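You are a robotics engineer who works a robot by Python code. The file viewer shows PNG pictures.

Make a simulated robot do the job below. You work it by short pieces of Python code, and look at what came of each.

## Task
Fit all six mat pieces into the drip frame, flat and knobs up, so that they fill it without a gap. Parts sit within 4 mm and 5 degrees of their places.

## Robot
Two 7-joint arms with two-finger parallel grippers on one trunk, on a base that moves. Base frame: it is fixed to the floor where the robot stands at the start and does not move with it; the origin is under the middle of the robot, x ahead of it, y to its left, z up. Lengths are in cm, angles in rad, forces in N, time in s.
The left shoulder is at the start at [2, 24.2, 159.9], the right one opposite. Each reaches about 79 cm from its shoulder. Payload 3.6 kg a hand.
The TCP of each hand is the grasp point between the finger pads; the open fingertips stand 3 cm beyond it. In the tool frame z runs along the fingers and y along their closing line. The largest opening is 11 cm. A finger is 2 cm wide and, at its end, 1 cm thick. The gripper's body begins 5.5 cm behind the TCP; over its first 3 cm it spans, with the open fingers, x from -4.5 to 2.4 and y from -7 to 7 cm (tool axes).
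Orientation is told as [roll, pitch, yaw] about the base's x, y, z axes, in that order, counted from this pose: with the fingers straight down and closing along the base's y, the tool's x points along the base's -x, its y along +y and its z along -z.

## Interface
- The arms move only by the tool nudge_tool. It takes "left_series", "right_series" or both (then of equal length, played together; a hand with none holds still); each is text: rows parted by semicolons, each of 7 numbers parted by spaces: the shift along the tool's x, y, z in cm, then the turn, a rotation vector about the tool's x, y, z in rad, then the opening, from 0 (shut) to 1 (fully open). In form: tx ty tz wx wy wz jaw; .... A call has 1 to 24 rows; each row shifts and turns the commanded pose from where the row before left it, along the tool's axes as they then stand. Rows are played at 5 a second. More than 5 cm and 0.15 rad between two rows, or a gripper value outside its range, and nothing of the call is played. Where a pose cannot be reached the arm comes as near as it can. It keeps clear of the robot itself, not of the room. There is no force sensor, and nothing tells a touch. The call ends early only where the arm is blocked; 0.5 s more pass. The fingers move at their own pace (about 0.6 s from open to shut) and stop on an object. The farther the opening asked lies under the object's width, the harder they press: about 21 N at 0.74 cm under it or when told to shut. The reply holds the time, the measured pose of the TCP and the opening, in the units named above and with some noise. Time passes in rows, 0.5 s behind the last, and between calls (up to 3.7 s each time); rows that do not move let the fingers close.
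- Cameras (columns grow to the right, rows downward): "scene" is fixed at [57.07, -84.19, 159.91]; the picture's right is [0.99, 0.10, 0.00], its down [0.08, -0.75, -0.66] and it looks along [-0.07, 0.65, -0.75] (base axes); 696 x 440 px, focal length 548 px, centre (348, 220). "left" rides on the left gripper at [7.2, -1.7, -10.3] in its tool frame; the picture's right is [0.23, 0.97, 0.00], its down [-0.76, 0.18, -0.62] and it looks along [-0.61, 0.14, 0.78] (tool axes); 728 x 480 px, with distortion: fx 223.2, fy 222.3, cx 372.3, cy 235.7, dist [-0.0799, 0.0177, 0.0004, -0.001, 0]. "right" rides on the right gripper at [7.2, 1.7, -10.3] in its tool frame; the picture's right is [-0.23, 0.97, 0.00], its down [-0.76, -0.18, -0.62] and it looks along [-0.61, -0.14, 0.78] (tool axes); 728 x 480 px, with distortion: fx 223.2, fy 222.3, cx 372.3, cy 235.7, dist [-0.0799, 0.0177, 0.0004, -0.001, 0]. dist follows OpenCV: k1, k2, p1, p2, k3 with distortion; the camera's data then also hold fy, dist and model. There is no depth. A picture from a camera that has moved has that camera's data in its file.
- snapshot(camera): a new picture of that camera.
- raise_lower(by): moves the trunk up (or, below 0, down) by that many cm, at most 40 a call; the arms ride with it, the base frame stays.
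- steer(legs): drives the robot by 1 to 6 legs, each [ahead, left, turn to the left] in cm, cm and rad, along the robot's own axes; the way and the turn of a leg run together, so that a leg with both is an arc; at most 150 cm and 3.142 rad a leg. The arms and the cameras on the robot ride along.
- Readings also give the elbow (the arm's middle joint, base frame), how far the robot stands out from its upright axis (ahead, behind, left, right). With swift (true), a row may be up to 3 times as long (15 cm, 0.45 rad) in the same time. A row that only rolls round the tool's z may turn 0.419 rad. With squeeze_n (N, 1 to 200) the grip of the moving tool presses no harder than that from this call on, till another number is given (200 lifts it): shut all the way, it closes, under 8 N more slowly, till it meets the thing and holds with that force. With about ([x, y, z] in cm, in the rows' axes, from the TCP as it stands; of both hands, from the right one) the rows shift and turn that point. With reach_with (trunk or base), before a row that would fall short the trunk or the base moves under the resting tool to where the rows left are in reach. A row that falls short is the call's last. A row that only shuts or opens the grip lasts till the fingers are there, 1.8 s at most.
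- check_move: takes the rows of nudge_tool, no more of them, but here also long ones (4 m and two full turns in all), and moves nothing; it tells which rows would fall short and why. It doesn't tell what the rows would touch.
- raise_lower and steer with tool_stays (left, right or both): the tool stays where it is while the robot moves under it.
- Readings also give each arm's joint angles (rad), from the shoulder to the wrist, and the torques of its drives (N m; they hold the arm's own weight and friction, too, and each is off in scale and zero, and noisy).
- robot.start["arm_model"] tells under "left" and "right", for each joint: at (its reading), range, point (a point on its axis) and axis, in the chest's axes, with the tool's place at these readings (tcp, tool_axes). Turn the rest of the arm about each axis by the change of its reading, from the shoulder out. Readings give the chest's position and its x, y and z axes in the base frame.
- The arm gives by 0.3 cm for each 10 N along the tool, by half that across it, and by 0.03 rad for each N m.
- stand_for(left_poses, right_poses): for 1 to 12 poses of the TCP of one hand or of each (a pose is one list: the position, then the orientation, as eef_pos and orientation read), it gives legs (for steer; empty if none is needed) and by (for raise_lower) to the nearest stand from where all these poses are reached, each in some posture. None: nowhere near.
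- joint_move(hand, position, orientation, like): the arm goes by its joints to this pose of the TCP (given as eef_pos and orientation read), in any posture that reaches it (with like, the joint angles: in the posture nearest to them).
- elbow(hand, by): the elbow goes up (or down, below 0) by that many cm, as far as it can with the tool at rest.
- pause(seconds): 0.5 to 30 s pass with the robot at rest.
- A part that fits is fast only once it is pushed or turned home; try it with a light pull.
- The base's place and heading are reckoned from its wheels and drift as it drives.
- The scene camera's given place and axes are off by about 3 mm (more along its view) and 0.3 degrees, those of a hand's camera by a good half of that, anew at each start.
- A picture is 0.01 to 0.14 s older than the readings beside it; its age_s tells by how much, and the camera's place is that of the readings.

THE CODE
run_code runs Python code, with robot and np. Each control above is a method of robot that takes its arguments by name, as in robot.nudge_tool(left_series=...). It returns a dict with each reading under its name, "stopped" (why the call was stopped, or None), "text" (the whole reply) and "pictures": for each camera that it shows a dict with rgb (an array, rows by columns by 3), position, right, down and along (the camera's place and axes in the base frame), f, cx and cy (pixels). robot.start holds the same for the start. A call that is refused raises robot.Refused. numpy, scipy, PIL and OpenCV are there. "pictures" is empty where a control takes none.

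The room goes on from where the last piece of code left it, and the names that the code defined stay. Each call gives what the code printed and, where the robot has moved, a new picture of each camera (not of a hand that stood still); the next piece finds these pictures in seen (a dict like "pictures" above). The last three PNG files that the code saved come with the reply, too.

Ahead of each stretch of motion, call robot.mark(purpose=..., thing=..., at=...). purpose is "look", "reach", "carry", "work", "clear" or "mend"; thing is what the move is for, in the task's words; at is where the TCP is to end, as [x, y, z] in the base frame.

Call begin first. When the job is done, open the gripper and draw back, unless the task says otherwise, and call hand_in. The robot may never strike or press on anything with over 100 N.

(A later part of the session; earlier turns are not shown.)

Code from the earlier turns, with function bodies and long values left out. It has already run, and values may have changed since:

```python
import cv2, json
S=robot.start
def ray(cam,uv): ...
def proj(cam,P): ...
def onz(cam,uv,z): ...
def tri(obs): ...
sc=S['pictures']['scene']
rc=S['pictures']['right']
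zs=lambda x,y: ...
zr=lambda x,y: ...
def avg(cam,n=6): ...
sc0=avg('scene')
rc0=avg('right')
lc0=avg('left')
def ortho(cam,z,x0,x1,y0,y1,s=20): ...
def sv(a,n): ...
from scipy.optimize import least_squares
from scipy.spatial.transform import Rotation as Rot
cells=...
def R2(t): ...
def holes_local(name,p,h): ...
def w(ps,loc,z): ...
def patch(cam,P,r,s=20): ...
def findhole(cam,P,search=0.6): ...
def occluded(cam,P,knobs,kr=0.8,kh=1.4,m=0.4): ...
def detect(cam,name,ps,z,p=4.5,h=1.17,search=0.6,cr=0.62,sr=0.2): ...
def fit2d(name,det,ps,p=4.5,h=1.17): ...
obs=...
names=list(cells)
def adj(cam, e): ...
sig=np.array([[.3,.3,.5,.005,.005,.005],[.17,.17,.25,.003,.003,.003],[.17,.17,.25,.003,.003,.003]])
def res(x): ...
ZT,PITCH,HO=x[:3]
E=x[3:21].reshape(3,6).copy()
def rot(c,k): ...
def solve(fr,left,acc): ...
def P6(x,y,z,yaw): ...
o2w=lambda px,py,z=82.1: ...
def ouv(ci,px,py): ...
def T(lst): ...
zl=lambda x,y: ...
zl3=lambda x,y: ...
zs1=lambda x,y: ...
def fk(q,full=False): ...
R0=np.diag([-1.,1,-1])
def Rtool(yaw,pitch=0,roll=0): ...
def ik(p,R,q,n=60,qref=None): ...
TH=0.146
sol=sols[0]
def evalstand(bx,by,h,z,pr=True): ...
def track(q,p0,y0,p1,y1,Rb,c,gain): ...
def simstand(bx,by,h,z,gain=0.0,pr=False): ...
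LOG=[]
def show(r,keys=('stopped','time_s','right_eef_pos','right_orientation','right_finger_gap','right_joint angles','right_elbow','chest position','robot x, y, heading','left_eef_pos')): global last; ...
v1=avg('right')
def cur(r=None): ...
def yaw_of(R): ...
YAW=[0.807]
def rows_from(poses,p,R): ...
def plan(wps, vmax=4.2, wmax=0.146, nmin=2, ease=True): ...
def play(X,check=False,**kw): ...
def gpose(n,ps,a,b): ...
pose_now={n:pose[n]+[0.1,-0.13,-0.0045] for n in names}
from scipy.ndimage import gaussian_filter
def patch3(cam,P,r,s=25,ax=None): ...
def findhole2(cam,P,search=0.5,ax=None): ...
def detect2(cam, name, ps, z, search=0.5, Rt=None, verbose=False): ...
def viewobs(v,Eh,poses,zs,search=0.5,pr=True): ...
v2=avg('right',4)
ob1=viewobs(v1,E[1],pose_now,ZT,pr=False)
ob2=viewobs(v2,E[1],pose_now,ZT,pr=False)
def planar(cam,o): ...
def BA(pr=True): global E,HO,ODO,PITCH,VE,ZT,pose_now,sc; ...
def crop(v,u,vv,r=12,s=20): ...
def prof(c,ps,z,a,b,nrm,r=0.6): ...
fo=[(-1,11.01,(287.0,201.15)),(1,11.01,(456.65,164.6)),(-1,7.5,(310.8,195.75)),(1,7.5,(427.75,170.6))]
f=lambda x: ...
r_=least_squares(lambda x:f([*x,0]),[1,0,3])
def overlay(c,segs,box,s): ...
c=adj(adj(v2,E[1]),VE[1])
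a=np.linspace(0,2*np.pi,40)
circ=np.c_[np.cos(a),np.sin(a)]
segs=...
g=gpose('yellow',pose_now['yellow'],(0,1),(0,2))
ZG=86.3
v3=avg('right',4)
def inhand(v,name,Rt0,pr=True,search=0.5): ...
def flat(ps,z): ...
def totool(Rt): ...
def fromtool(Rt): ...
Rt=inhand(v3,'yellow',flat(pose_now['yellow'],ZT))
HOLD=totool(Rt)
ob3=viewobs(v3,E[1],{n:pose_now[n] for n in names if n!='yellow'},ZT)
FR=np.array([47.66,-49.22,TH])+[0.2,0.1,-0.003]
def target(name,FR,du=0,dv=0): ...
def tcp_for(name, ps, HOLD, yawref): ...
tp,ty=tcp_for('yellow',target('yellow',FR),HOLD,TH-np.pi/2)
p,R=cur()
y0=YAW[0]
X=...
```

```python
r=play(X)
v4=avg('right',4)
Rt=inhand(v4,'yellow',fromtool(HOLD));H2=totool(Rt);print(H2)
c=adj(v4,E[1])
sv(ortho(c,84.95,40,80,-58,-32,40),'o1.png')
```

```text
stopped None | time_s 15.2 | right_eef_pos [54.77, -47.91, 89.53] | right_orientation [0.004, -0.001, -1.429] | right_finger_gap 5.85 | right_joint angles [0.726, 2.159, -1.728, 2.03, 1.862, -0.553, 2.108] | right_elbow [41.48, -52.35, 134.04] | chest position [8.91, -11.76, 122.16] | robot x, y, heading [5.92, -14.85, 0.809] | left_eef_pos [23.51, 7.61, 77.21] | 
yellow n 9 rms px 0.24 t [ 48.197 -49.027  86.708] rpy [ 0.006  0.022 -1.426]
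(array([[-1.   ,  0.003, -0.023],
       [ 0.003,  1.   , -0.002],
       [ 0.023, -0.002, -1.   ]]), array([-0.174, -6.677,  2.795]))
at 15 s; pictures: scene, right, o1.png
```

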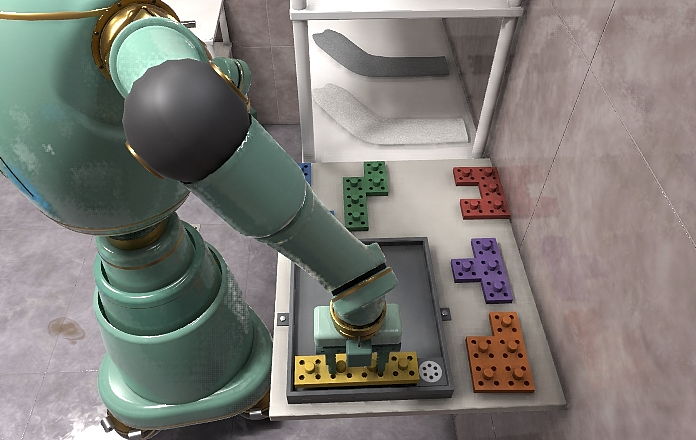

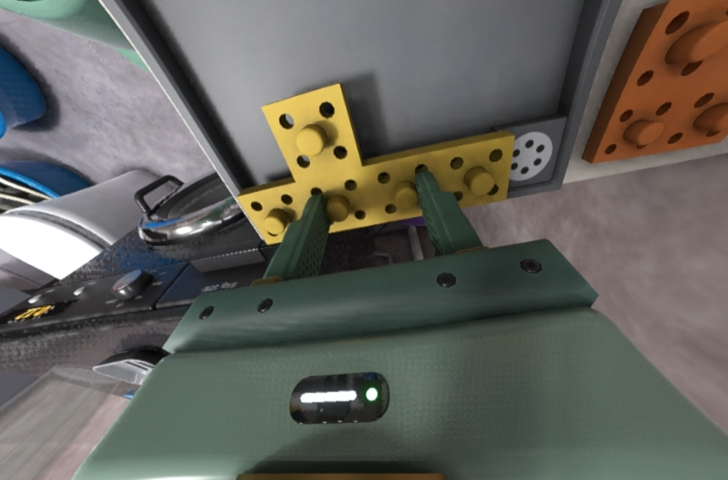

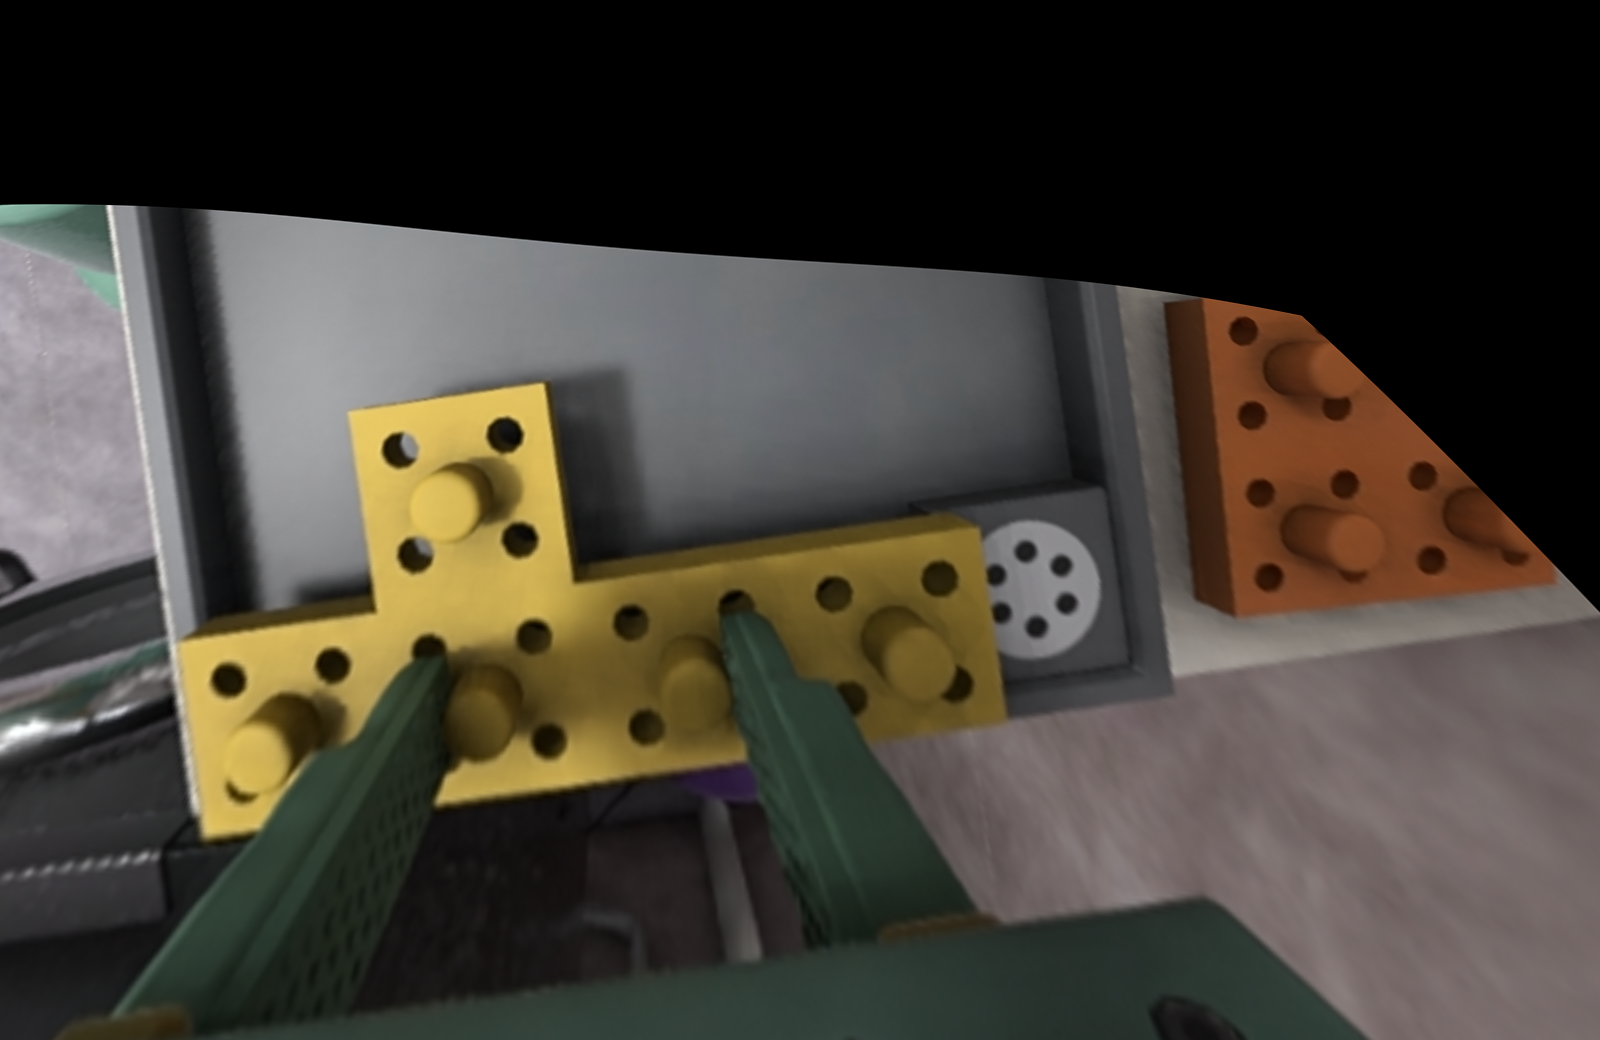

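```python
for v,r_ in ((v2,LOG[0]),(v3,LOG[1]),(v4,LOG[2])):
    p,R=cur(r_);pc=r_['pictures']['right'];print(R.T@(v['position']-p),R.T@(pc['position']-p),R.T@v['along'],R.T@pc['along'],v['age_s'])
sv(cv2.resize(v4['rgb'][0:210,470:728],None,fx=6,fy=6,interpolation=cv2.INTER_CUBIC)*1.4,'z.png')
sv(cv2.resize(v4['rgb'][0:260,80:330],None,fx=5,fy=5,interpolation=cv2.INTER_CUBIC)*1.4,'z2.png')
s4=avg('scene',4)
sv(cv2.resize(s4['rgb'][320:420,270:470],None,fx=8,fy=8,interpolation=cv2.INTER_CUBIC)*1.3,'z3.png')
ob4=viewobs(v4,E[1],{'orange':pose_now['orange']},ZT)
```

```text
Traceback (most recent call last):
  File "code21", line 3, in <module>
    p,R=cur(r_);pc=r_['pictures']['right'];print(R.T@(v['position']-p),R.T@(pc['position']-p),R.T@v['along'],R.T@pc['along'],v['age_s'])
                   ~~~~~~~~~~~~~~^^^^^^^^^
KeyError: 'right'
at 15 s; pictures: none, as the robot has not moved
```

```python
for v,r_ in ((v2,LOG[0]),(v3,LOG[1]),(v4,LOG[2])):
    p,R=cur(r_);print(R.T@(v['position']-p),R.T@v['along'],R.T@v['right'],v['age_s'])
sv(cv2.resize(v4['rgb'][0:210,470:728],None,fx=6,fy=6,interpolation=cv2.INTER_CUBIC)*1.4,'z.png')
sv(cv2.resize(v4['rgb'][0:260,80:330],None,fx=5,fy=5,interpolation=cv2.INTER_CUBIC)*1.4,'z2.png')
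s4=avg('scene',4)
sv(cv2.resize(s4['rgb'][320:420,270:470],None,fx=8,fy=8,interpolation=cv2.INTER_CUBIC)*1.3,'z3.png')
ob4=viewobs(v4,E[1],{'orange':pose_now['orange']},ZT)
for i in range(3):
    q=robot.snapshot(camera='right');print(q['pictures']['right']['position'],q['text'],q['taken'] if not isinstance(q['taken'],np.ndarray) else '')
```

```text
[  7.342   1.665 -10.429] [-0.607 -0.142  0.782] [-0.228  0.974  0.   ] 0.032
[  7.162   1.581 -10.335] [-0.606 -0.142  0.782] [-0.227  0.974  0.002] 0.034
[  7.268   1.698 -10.641] [-0.606 -0.141  0.783] [-0.225  0.974  0.001] 0.037
orange [ 74.605 -45.749   0.105] d [ 0.281 -0.243  0.001] 7 rms 0.037
[ 55.38 -40.47 100.17] taken 
[ 55.38 -40.47 100.17] taken 
[ 55.38 -40.47 100.17] taken
at 15 s; pictures: z.png, z2.png, z3.png
```

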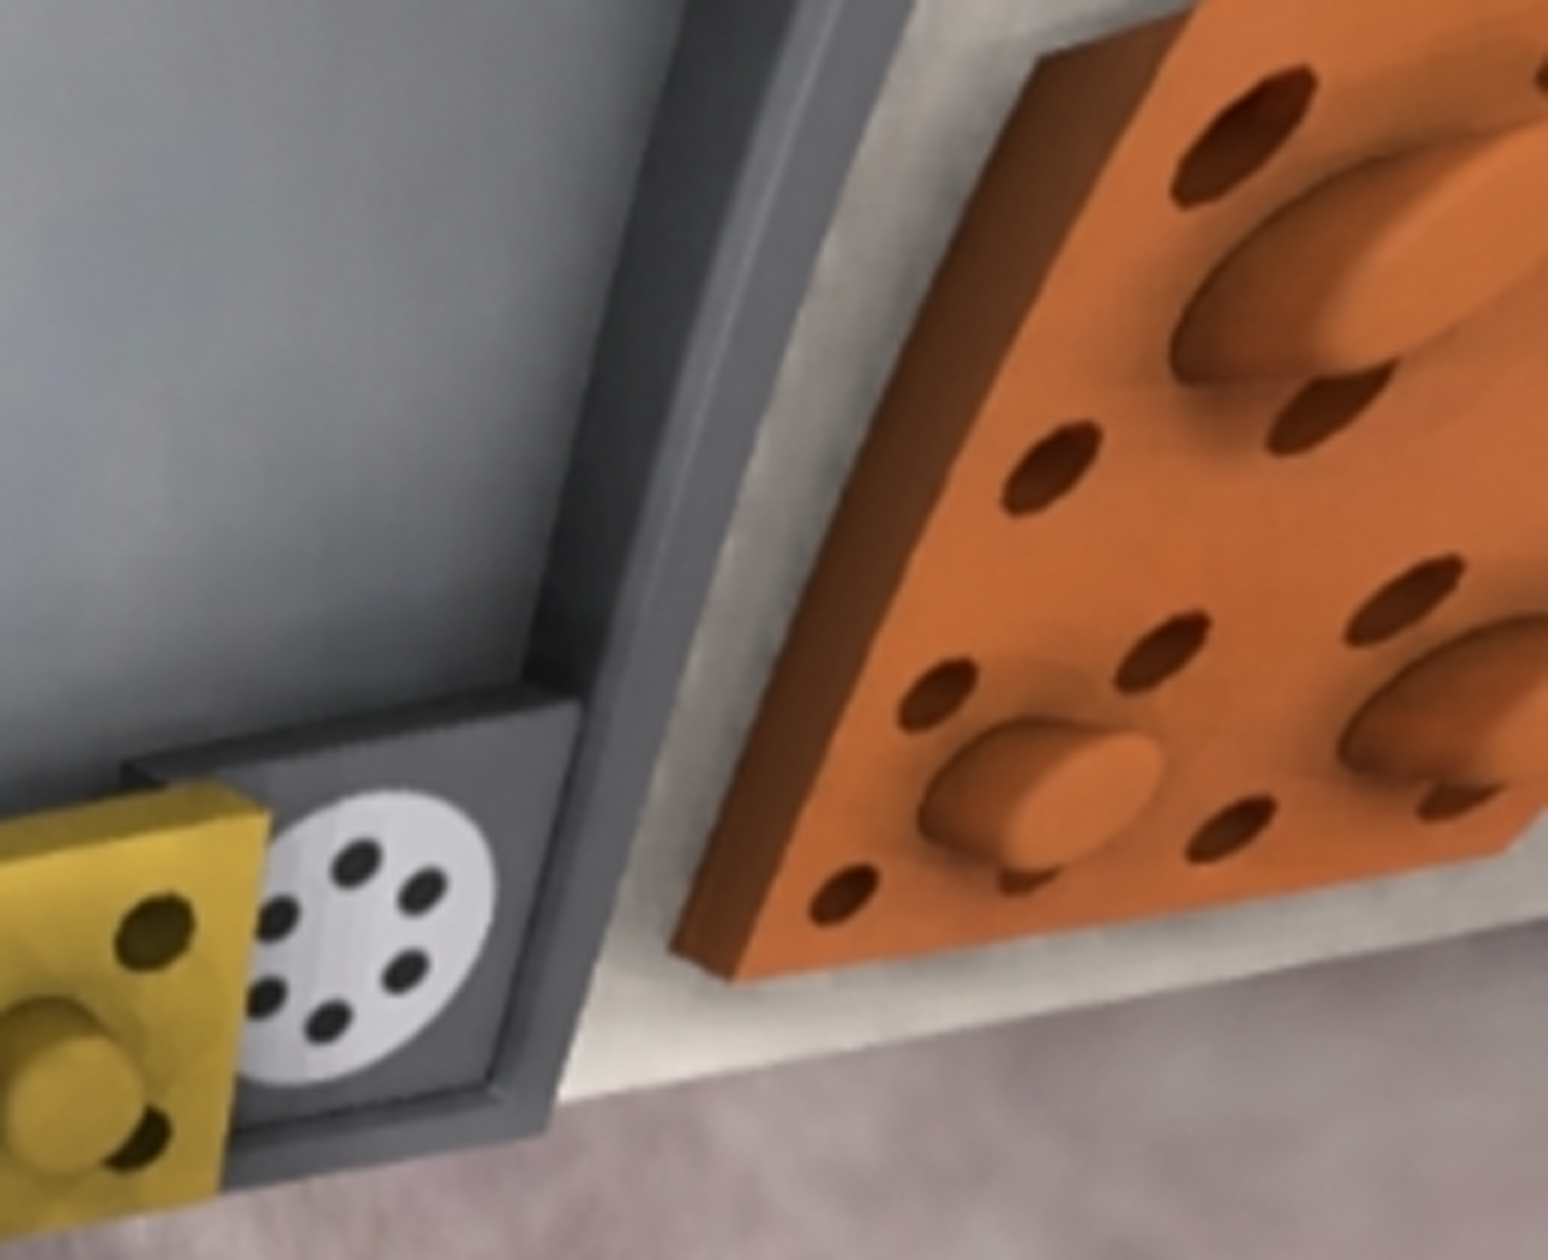

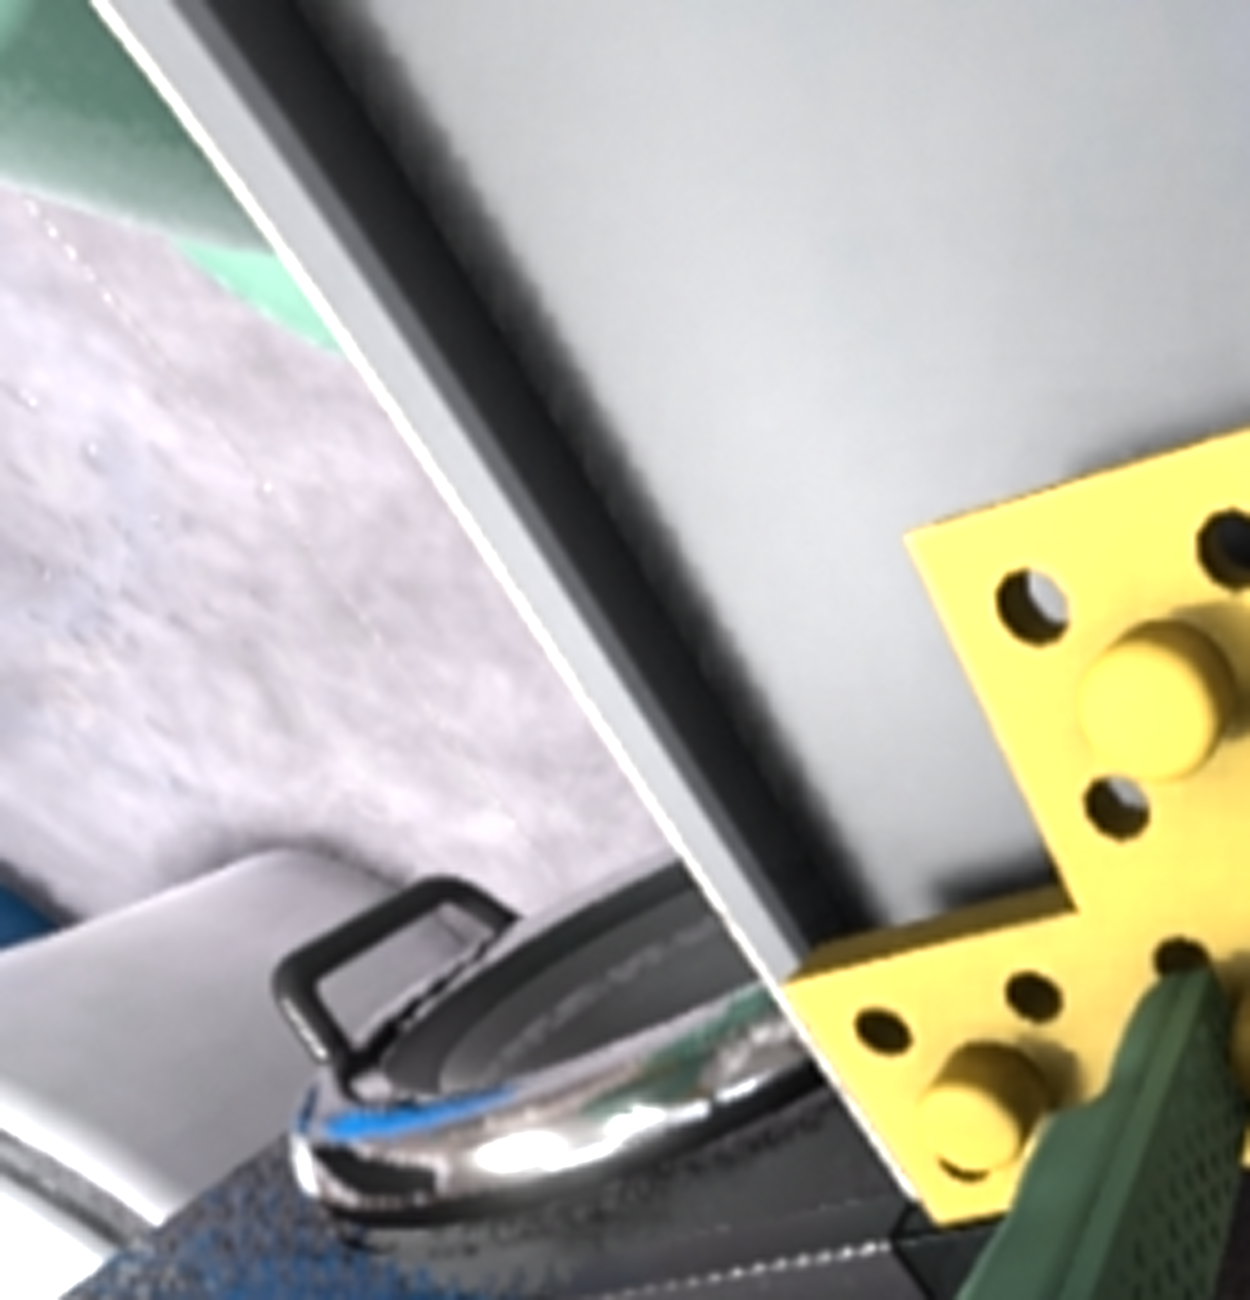

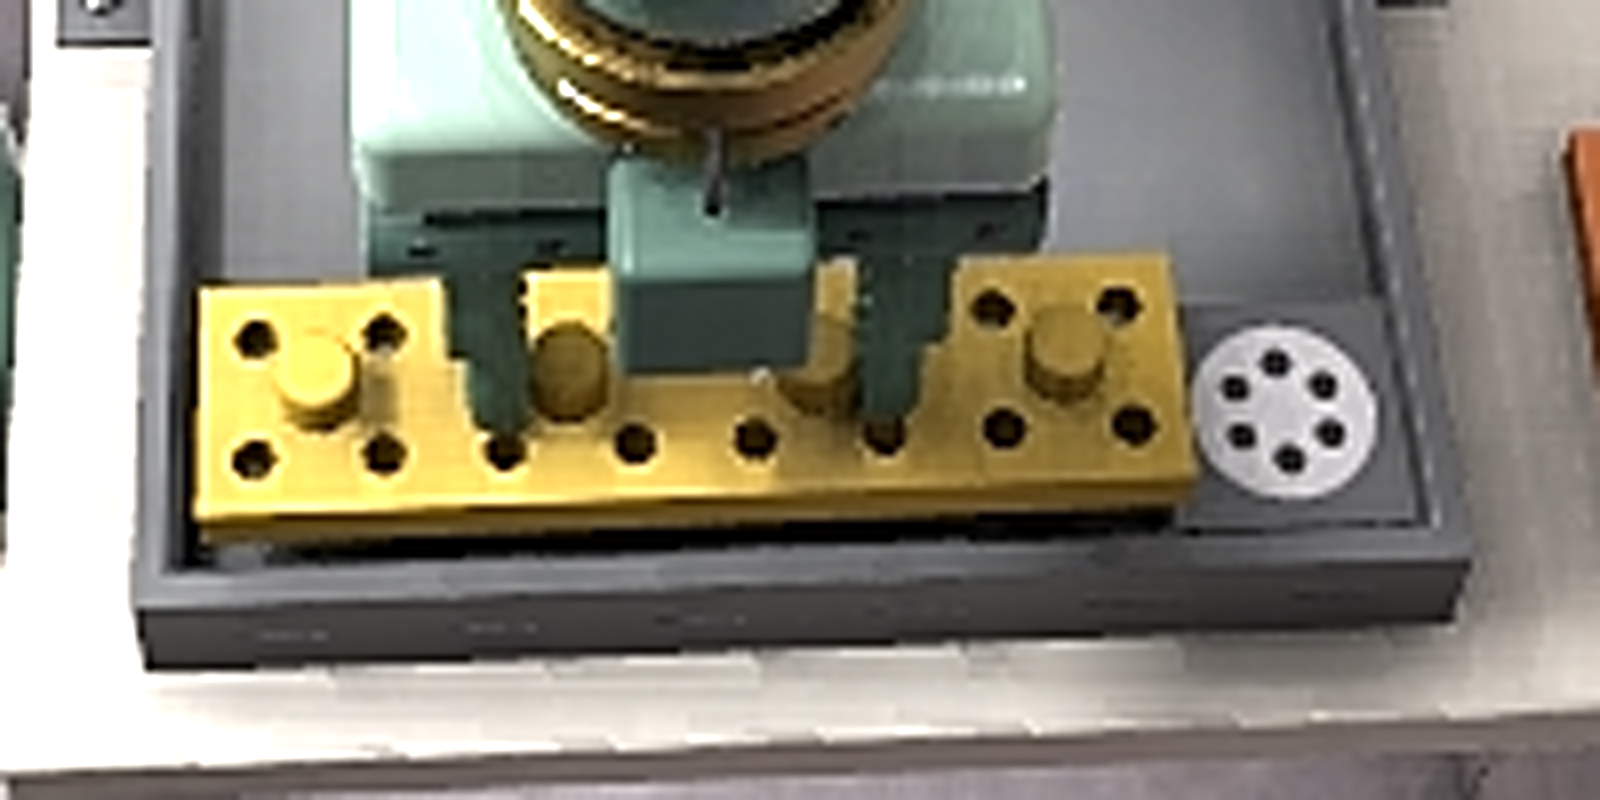

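```python
# mount of the camera in the tool (given values), used to get the TCP from a picture's data
p_,R_=cur(LOG[0]);A_=np.c_[v2['right'],v2['down'],v2['along']]
p0_,R0_=cur(S);A0_=np.c_[rc['right'],rc['down'],rc['along']]
MA=Rot.from_matrix([R_.T@A_,R0_.T@A0_]).mean().as_matrix();MT=np.array([7.30,1.68,-10.39])
def tcp_of(v):
    A=Rot.from_matrix(np.c_[v['right'],v['down'],v['along']]).as_matrix();R=A@MA.T
    return v['position']-R@MT,R
for v in (rc0,v1,v2,v3,v4):
    p,R=tcp_of(v);print(p,Rot.from_matrix(R@R0).as_euler('xyz'))
# frame model: F = x,y,th (centre of cell 0,0), f (clearance per side), rim width, chamfer w, z rim, z chamfer foot, z floor, z drain dots, dot radius
F=np.array([47.9,-49.25,0.143,0.05,0.8,0.25,85.0,84.65,83.6,84.8,0.97])
def frect(F,off,z,p=None):
    p=p or PITCH;a=-p/2-off;return w(F[:3],np.array([(a,a),(4*p-a,a),(4*p-a,5*p-a),(a,5*p-a),(a,a)]),z)
def fedges(F,p=None):
    return {'out':frect(F,F[3]+F[4],F[6],p),'cht':frect(F,F[3]+F[5],F[6],p),'chb':frect(F,F[3],F[7],p),'flo':frect(F,F[3],F[8],p)}
def fdots(F,p=None):
    p=p or PITCH;a=np.radians(90+60*np.arange(6));return w(F[:3],np.c_[4*p+F[10]*np.cos(a),F[10]*np.sin(a)],F[9])
def dense(P,n=30): return np.vstack([np.linspace(a,b,n) for a,b in zip(P[:-1],P[1:])])
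def fsegs(F):
    cols={'out':(255,0,0),'cht':(0,255,0),'chb':(0,255,255),'flo':(255,0,255)}
    s=[(dense(P),cols[k]) for k,P in fedges(F).items()]
    s+=[(d+np.c_[circ*.25,np.zeros(40)],(255,0,0)) for d in fdots(F)]
    return s
def overlay(c,segs,box,s,gain=1.3):
    x0,y0,x1,y1=box
    im=np.ascontiguousarray(np.clip(cv2.resize(c['rgb'][y0:y1,x0:x1].astype(np.float32),None,fx=s,fy=s,interpolation=cv2.INTER_CUBIC)*gain,0,255).astype(np.uint8))
    for P,col in segs:
        d=P-c['position'];ok=(d@c['along'])/np.linalg.norm(d,axis=1)>0.33
        uv=(proj(c,P)-[x0,y0]+.5)*s-.5
        for i in range(len(P)-1):
            if ok[i] and ok[i+1]: cv2.line(im,tuple(int(a) for a in uv[i]*16),tuple(int(a) for a in uv[i+1]*16),col,1,cv2.LINE_AA,4)
    return im
sv(overlay(adj(v4,E[1]),fsegs(F),(80,0,660,240),3),'z.png')
sv(overlay(sc,fsegs(F),(275,228,465,410),8),'z2.png')
sv(overlay(adj(v2,E[1]),fsegs(F),(0,0,240,260),5),'z3.png')
```

```text
[ 42.691 -37.677 115.9  ] [-0.    -0.     0.001]
[ 62.665 -10.104  95.966] [0.001 0.002 0.808]
[65.74  -7.65  89.336] [0.002 0.    0.14 ]
[66.041 -7.516 86.307] [-0.004  0.     0.144]
[ 54.798 -47.926  89.771] [ 0.004  0.    -1.428]
at 15 s; pictures: z.png, z2.png, z3.png
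```

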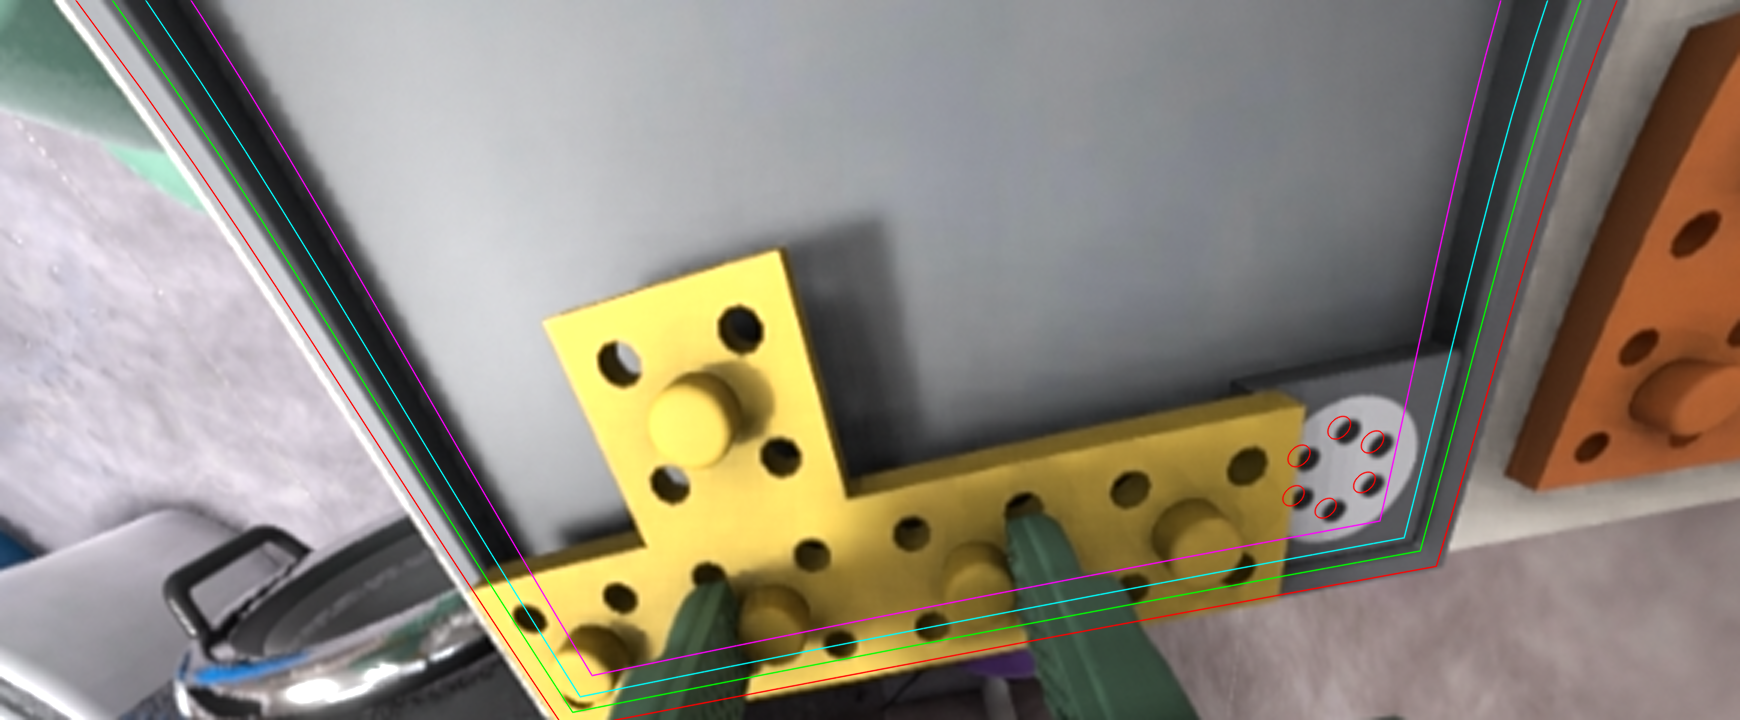

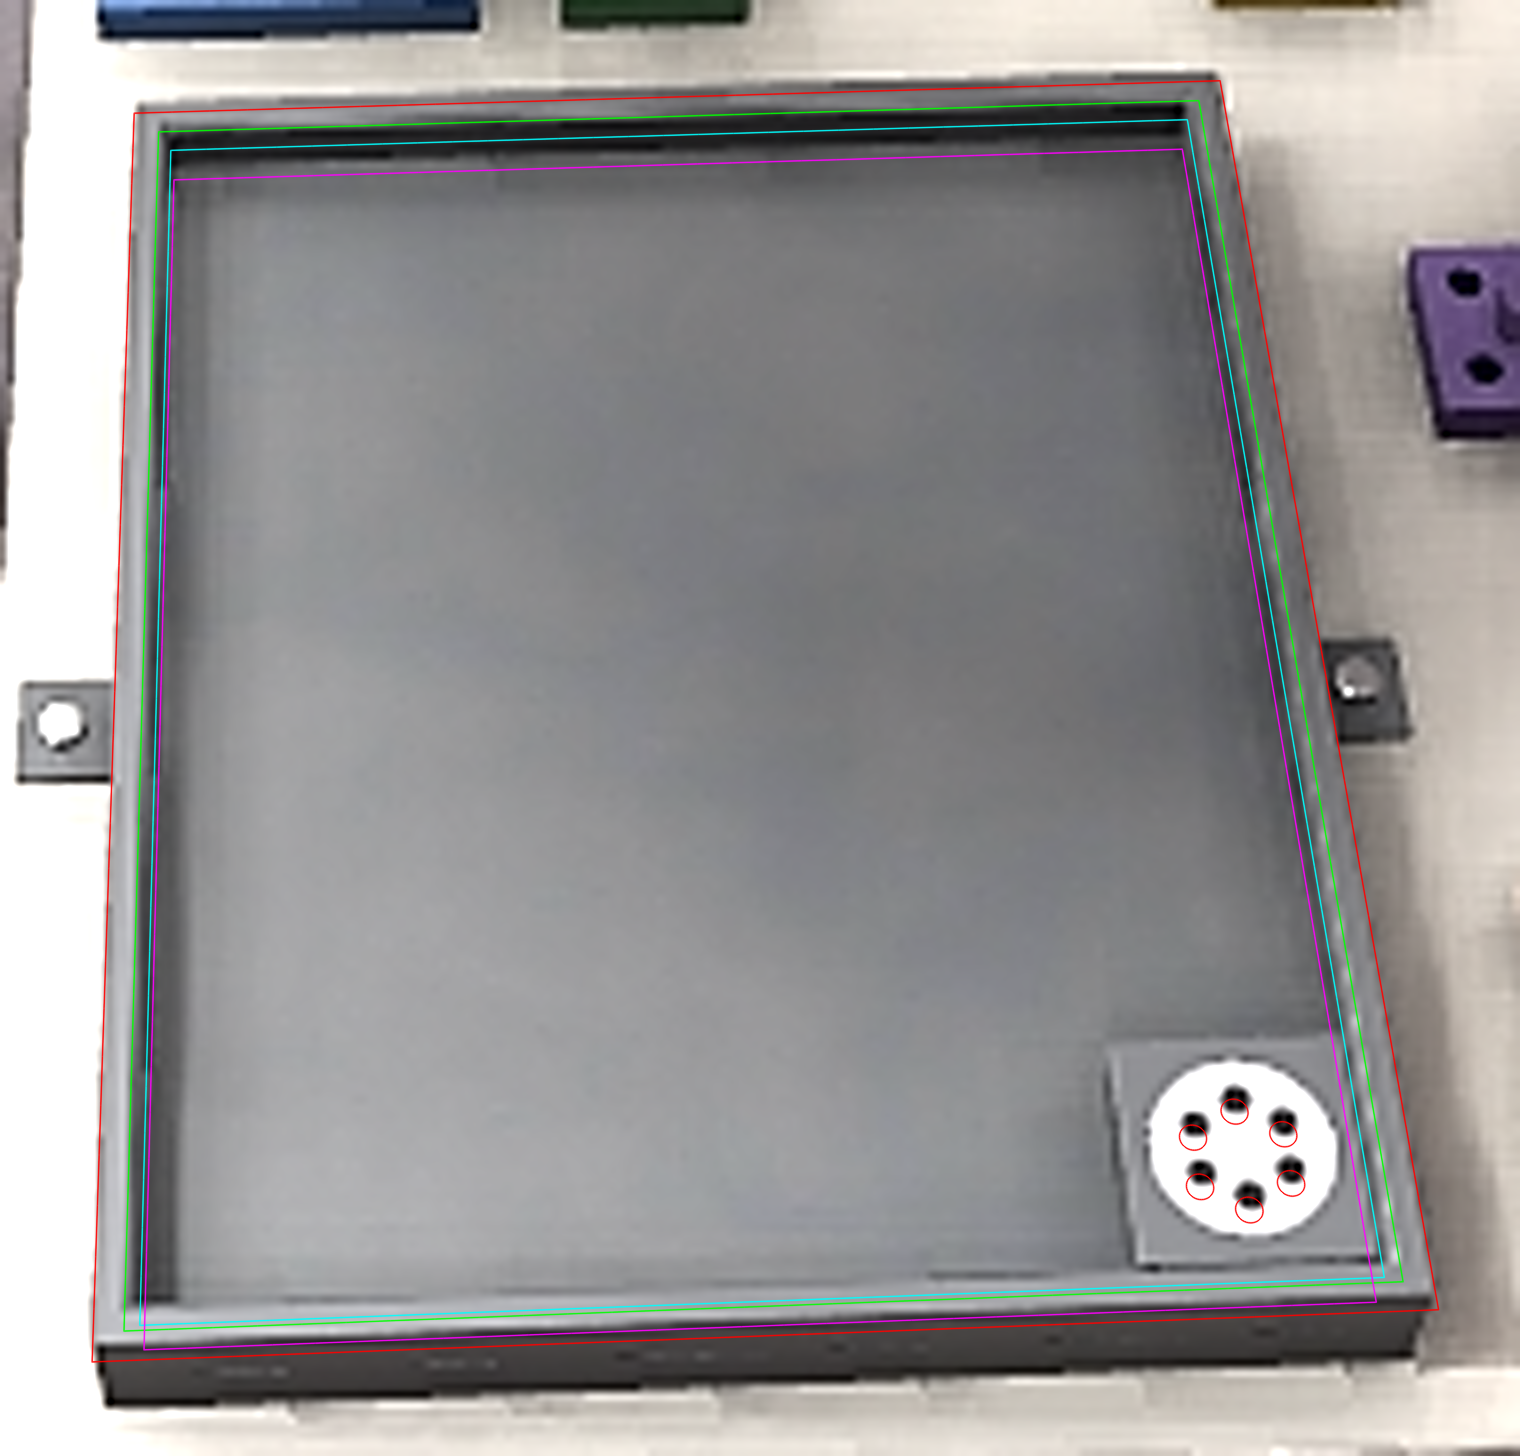

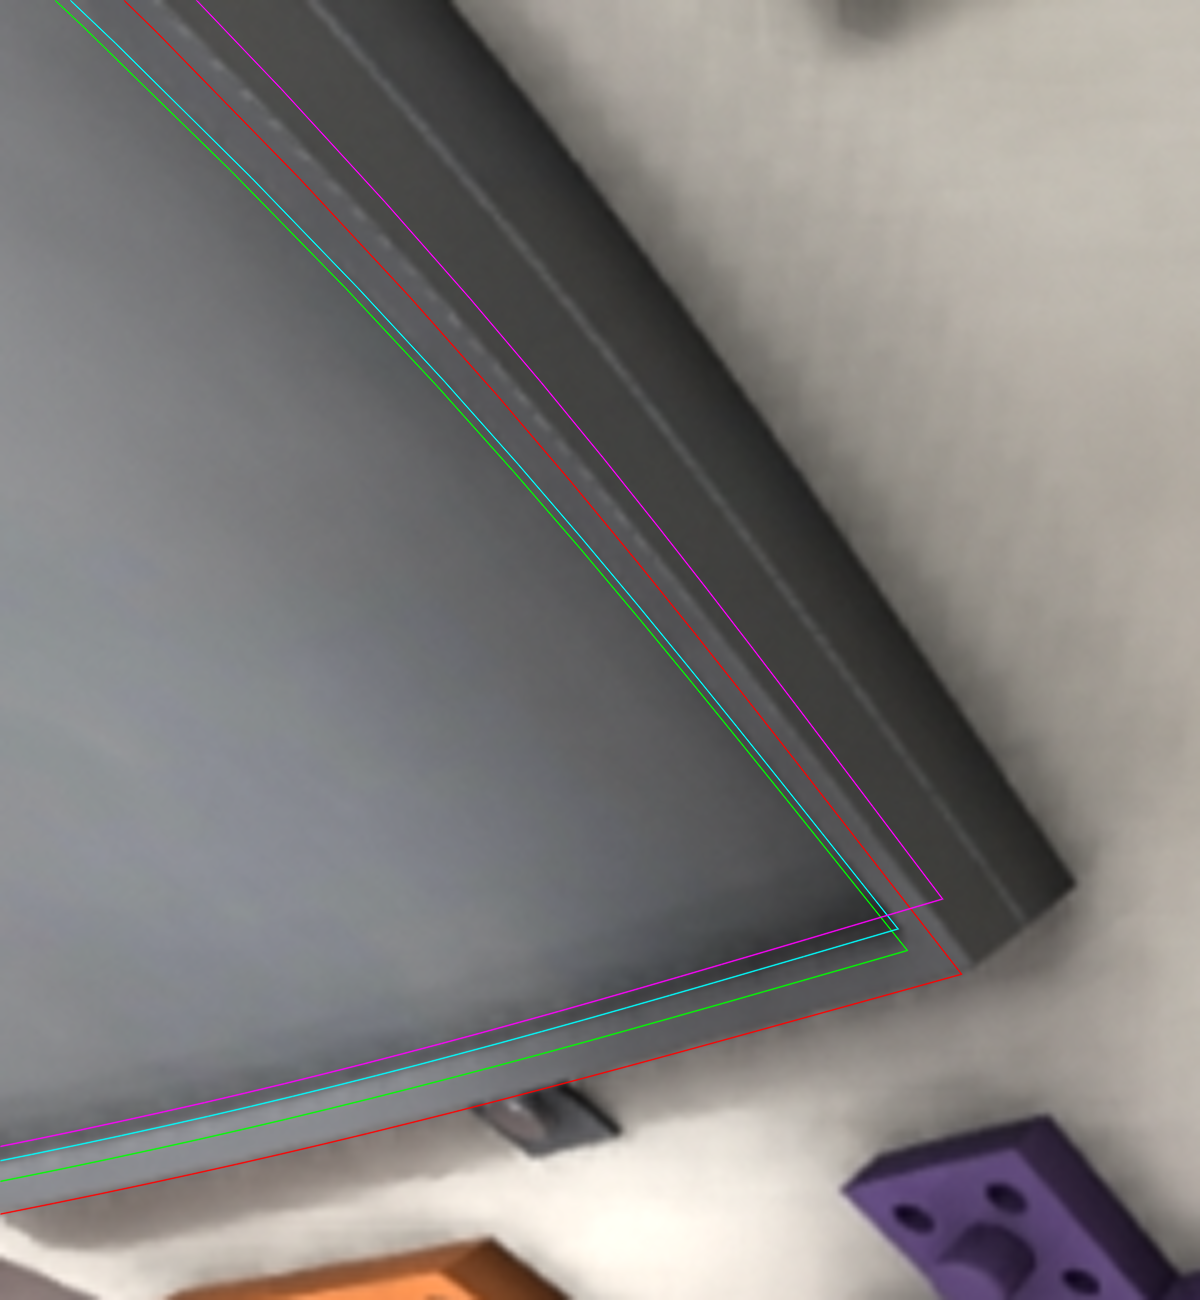

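```python
SIDE={'S':(0,1),'E':(1,2),'N':(2,3),'W':(3,0)}
def samp(c,P):
    uv=proj(c,P).astype(np.float32)
    return cv2.remap(c['rgb'].astype(np.float32),uv[None,:,0],uv[None,:,1],cv2.INTER_CUBIC)[0],uv
def edgeobs(c,F,kind,side,t0,t1,pol,n=5,r=0.45):
    # t in 0..1 along the side; pol +1: brighter outward
    P=fedges(F)[kind];a,b=P[SIDE[side][0]],P[SIDE[side][1]];d=(b-a)/np.linalg.norm(b-a);nr=np.array([d[1],-d[0],0]);out=[]
    t=np.arange(-r,r,0.01);ts=np.linspace(t0,t1,n+1)
    for s0,s1 in zip(ts[:-1],ts[1:]):
        pr=np.mean([samp(c,a+(b-a)*s+t[:,None]*nr)[0].mean(1) for s in np.linspace(s0,s1,20)],0)
        g=np.gradient(gaussian_filter(pr,3,mode='nearest'))*pol;i=np.argmax(g)
        if i<4 or i>len(t)-5: continue
        out.append((kind,side,proj(c,a+(b-a)*(s0+s1)/2+t[i]*nr)[0],round(t[i],2),round(float(g[i]),1)))
    return out
def dotobs(c,F,idx=range(6),search=0.45):
    out=[]
    for i in idx:
        P=fdots(F)[i].copy();a,X,Y=patch3(c,P,search+.5);a=a.mean(2);b=gaussian_filter(a,4)-gaussian_filter(a,9);b[np.hypot(X,Y)>search]=1e9
        j=np.argmin(b);P[:2]+=X.ravel()[j],Y.ravel()[j]
        for _ in range(3):
            a,X,Y=patch3(c,P,.6);a=a.mean(2);rr=np.hypot(X,Y);bg=np.median(a[(rr>.42)&(rr<.52)]);mn=a[rr<.1].mean()
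            wt=np.clip((bg-a)/(bg-mn)-.3,0,.5)*(rr<.42);P[:2]+=(wt*X).sum()/wt.sum(),(wt*Y).sum()/wt.sum()
        out.append((i,proj(c,P)[0]))
    return out
F[1]+=0.15;F[6]=85.1
def mk(v,kind,holes,edges=(),dots=(),pre=False,px=.25): return dict(v=v,kind=kind,holes=list(holes),edges=list(edges),dots=list(dots),pre=pre,px=px)
c0=sc;c1=planar(adj(rc0,E[1]),ODO);c2=planar(adj(lc0,E[2]),ODO);c4=adj(v4,E[1]);cv1=adj(v1,E[1]);cv2_=adj(v2,E[1])
hs=lambda ci:[(n,i,uv) for c,n,i,uv in obs if c==ci]
VS={}
VS['sc']=mk(sc0,0,hs(0),edgeobs(c0,F,'out','W',.05,.4,1,3)+edgeobs(c0,F,'out','W',.6,.95,1,3)+edgeobs(c0,F,'out','N',.05,.95,1)+edgeobs(c0,F,'out','E',.05,.4,1,3)+edgeobs(c0,F,'out','E',.6,.95,1,3)+edgeobs(c0,F,'out','S',.05,.95,-1),dotobs(c0,F),True,.15)
VS['r0']=mk(rc0,1,hs(1),edgeobs(c1,F,'out','S',.1,.9,1,4)+edgeobs(c1,F,'out','E',.1,.4,1,2),dotobs(c1,F),True,.15)
VS['l0']=mk(lc0,2,hs(2),[],[],True,.15)
VS['v1']=mk(v1,1,ob1,edgeobs(cv1,F,'out','E',.6,.97,1,4)+edgeobs(cv1,F,'out','N',.03,.25,-1,3))
VS['v2']=mk(v2,1,ob2,edgeobs(cv2_,F,'out','E',.1,.97,1,5)+edgeobs(cv2_,F,'out','N',.03,.4,-1,4))
VS['v3']=mk(v3,1,ob3,edgeobs(adj(v3,E[1]),F,'out','N',.03,.4,-1,4))
Fv=F.copy();Fv[1]-=.15
VS['v4']=mk(v4,1,ob4,edgeobs(c4,Fv,'out','W',.5,.8,1,4)+edgeobs(c4,Fv,'out','E',.02,.33,1,4)+edgeobs(c4,Fv,'out','S',.85,.98,1,2),dotobs(c4,Fv,[0,3,4,5]))
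for k,V in VS.items(): print(k,[(e[1],e[3],e[4]) for e in V['edges']])
```

```text
sc [('W', np.float64(0.05), 6.5), ('W', np.float64(0.02), 5.0), ('W', np.float64(0.05), 5.4), ('W', np.float64(0.07), 5.2), ('W', np.float64(0.06), 5.0), ('W', np.float64(0.06), 6.5), ('N', np.float64(0.08), 4.2), ('N', np.float64(0.08), 4.7), ('N', np.float64(0.07), 3.2), ('N', np.float64(0.1), 3.0), ('N', np.float64(0.11), 3.6), ('E', np.float64(-0.34), 0.7), ('E', np.float64(-0.35), 0.5), ('E', np.float64(0.08), 0.4), ('E', np.float64(0.0), 1.0), ('E', np.float64(-0.02), 1.3), ('E', np.float64(-0.03), 2.5), ('S', np.float64(-0.13), 6.7), ('S', np.float64(-0.13), 6.2), ('S', np.float64(-0.13), 5.5), ('S', np.float64(-0.13), 5.5), ('S', np.float64(-0.12), 5.3)]
r0 [('S', np.float64(-0.18), 2.0), ('S', np.float64(-0.19), 1.6), ('S', np.float64(-0.19), 1.5), ('S', np.float64(-0.2), 1.2), ('E', np.float64(-0.14), 0.8), ('E', np.float64(-0.14), 1.1)]
l0 []
v1 [('E', np.float64(0.34), 0.6), ('E', np.float64(0.36), 0.8), ('E', np.float64(0.38), 0.8), ('E', np.float64(0.38), 0.7), ('N', np.float64(0.11), 2.2), ('N', np.float64(0.11), 2.2), ('N', np.float64(0.1), 2.7)]
v2 [('E', np.float64(0.4), 1.1), ('E', np.float64(-0.32), 0.7), ('E', np.float64(0.38), 0.4), ('E', np.float64(0.37), 0.4), ('E', np.float64(-0.07), 1.2), ('N', np.float64(0.26), 1.5), ('N', np.float64(0.27), 1.5), ('N', np.float64(0.26), 1.8), ('N', np.float64(0.26), 1.8)]
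v3 [('N', np.float64(0.16), 1.7), ('N', np.float64(0.16), 1.8), ('N', np.float64(0.16), 2.0), ('N', np.float64(0.19), 0.2)]
v4 [('W', np.float64(0.11), 5.9), ('W', np.float64(0.11), 4.6), ('W', np.float64(0.11), 4.1), ('W', np.float64(0.1), 3.9), ('E', np.float64(0.08), 4.7), ('E', np.float64(0.09), 1.7), ('E', np.float64(0.09), 2.2), ('E', np.float64(0.09), 2.6), ('S', np.float64(0.0), 2.4), ('S', np.float64(0.01), 1.7)]
at 15 s; pictures: none, as the robot has not moved
```

```python
import time
PP={n:np.r_[pose_now[n]] for n in names}   # planar poses of lying pieces; key name (table) or name+'*' (in the frame)
ZF=84.65   # top of a piece lying in the frame
sv_=np.array([.08,.08,.08,.0015,.0015,.0015])
Fsig=np.array([5,5,.1,1e-4,1,1e-4,2,1e-4,1e-4,2,.5])
def camfor(V,E_,o,ve):
    c=adj(V['v'],E_[V['kind']])
    if V['kind']==1: c=adj(c,ve)
    return planar(c,o) if V['pre'] else c
def vres(V,c,PPx,z,zf,p,h,Fx):
    r=[]
    if V['holes']:
        HH={k:w(PPx[k],holes_local(k.rstrip('*'),p,h),zf if k.endswith('*') else z) for k in {q[0] for q in V['holes']}}
        r.append(((proj(c,[HH[n][i] for n,i,_ in V['holes']])-[q[2] for q in V['holes']])/V['px']).ravel())
    if V['dots']:
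        r.append(((proj(c,fdots(Fx,p)[[q[0] for q in V['dots']]])-[q[1] for q in V['dots']])/V['px']).ravel())
    if V['edges']:
        Ed=fedges(Fx,p)
        if 'en' not in V: 
            d=ray(V['v'],[e[2] for e in V['edges']]);V['en']=d@np.c_[V['v']['right'],V['v']['down'],V['v']['along']]
        D=V['en']@np.array([c['right'],c['down'],c['along']])
        A=np.array([Ed[e[0]][SIDE[e[1]][0]] for e in V['edges']])-c['position'];B=np.array([Ed[e[0]][SIDE[e[1]][1]] for e in V['edges']])-c['position']
        N=np.cross(A,B);N/=np.linalg.norm(N,axis=1,keepdims=True)
        r.append((N*D).sum(1)*c['f']/(V['px']*1.3))
    r=np.concatenate(r);return np.sign(r)*np.sqrt(2*(np.sqrt(1+r*r)-1))
def BA2(pr=True):
    global ZT,ZF,PITCH,HO,E,ODO,F,sc
    keys=list(PP);vk=list(VS);F0=F.copy();n0=36+3*len(keys)
    def un(x): return x[0],x[1],x[2],x[3],x[4:22].reshape(3,6),x[22:25],x[25:36],{k:x[36+3*j:39+3*j] for j,k in enumerate(keys)},x[n0:].reshape(-1,6)
    def res(x):
        z,zf,p,h,E_,o,Fx,PPx,VE=un(x)
        return np.concatenate([vres(VS[k],camfor(VS[k],E_,o,ve),PPx,z,zf,p,h,Fx) for k,ve in zip(vk,VE)]+[(E_/sig).ravel(),o/[.5,.5,.01],(VE/sv_).ravel(),(Fx-F0)/Fsig,[(zf-ZF)/2]])
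    x0=np.r_[ZT,ZF,PITCH,HO,E.ravel(),ODO,F,np.concatenate([PP[k] for k in keys]),np.concatenate([VS[k].get('ve',np.zeros(6)) for k in vk])]
    r=least_squares(res,x0,x_scale='jac',max_nfev=15);sd=np.sqrt(np.diag(np.linalg.pinv(r.jac.T@r.jac)))
    ZT,ZF,PITCH,HO,E,ODO,F,PPx,VE=un(r.x);PP.update(PPx)
    for k,ve in zip(vk,VE): VS[k]['ve']=ve;VS[k]['c']=camfor(VS[k],E,ODO,ve)
    sc=VS['sc']['c']
    if pr:
        print('ZT,ZF,p,h',r.x[:4],sd[:4],'rms',np.sqrt(np.mean(r.fun**2)).round(2));print('E',E[1]*[1,1,1,100,100,100],'sd',sd[10:16]*[1,1,1,100,100,100],'odo',ODO);print('F',F,sd[25:36]);print(PP)
        for k in vk: print(k,VS[k]['ve']*[1,1,1,100,100,100],np.sqrt(np.mean(vres(VS[k],VS[k]['c'],PP,ZT,ZF,PITCH,HO,F)**2)).round(2))
t=time.time();BA2();print(time.time()-t)
c=VS['v4']['c']
sv(overlay(c,fsegs(F),(470,0,660,210),7),'z.png');sv(overlay(c,fsegs(F),(80,0,300,220),6,1.0),'z2.png');sv(overlay(sc,fsegs(F),(275,228,465,410),8,1.1),'z3.png')
```

```text
ZT,ZF,p,h [83.38  84.65   4.483  1.153] [0.17  2.    0.011 0.003] rms 0.73
E [ 0.07   0.055  0.441 -0.314  0.123 -0.148] sd [0.06  0.098 0.131 0.095 0.131 0.153] odo [ 0.161  0.076 -0.002]
F [ 47.819 -49.021   0.14    0.05    0.79    0.25   85.096  84.65   83.6    85.008   0.943] [0.077 0.089 0.002 0.    0.01  0.    0.168 0.    0.    0.169 0.008]
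{'blue': array([ 41.242, -17.817,   0.144]), 'green': array([ 51.868, -16.282,   0.144]), 'yellow': array([ 66.92 , -14.104,   0.144]), 'red': array([ 73.852, -10.97 ,   0.124]), 'purple': array([ 76.946, -29.589,   0.147]), 'orange': array([ 74.258, -45.563,   0.106])}
sc [-0. -0.  0. -0. -0. -0.] 0.76
r0 [ 0.016  0.009 -0.029 -0.011  0.08   0.021] 0.61
l0 [ 0.  0. -0.  0. -0.  0.] 0.48
v1 [ 0.094  0.034 -0.01  -0.116 -0.091 -0.035] 0.85
v2 [-0.041  0.116  0.008 -0.003  0.012 -0.098] 0.97
v3 [-0.056 -0.031 -0.057  0.08   0.049  0.061] 0.5
v4 [ 0.002 -0.116  0.133 -0.029 -0.02   0.014] 0.57
9.836707592010498
at 15 s; pictures: z.png, z2.png, z3.png
```

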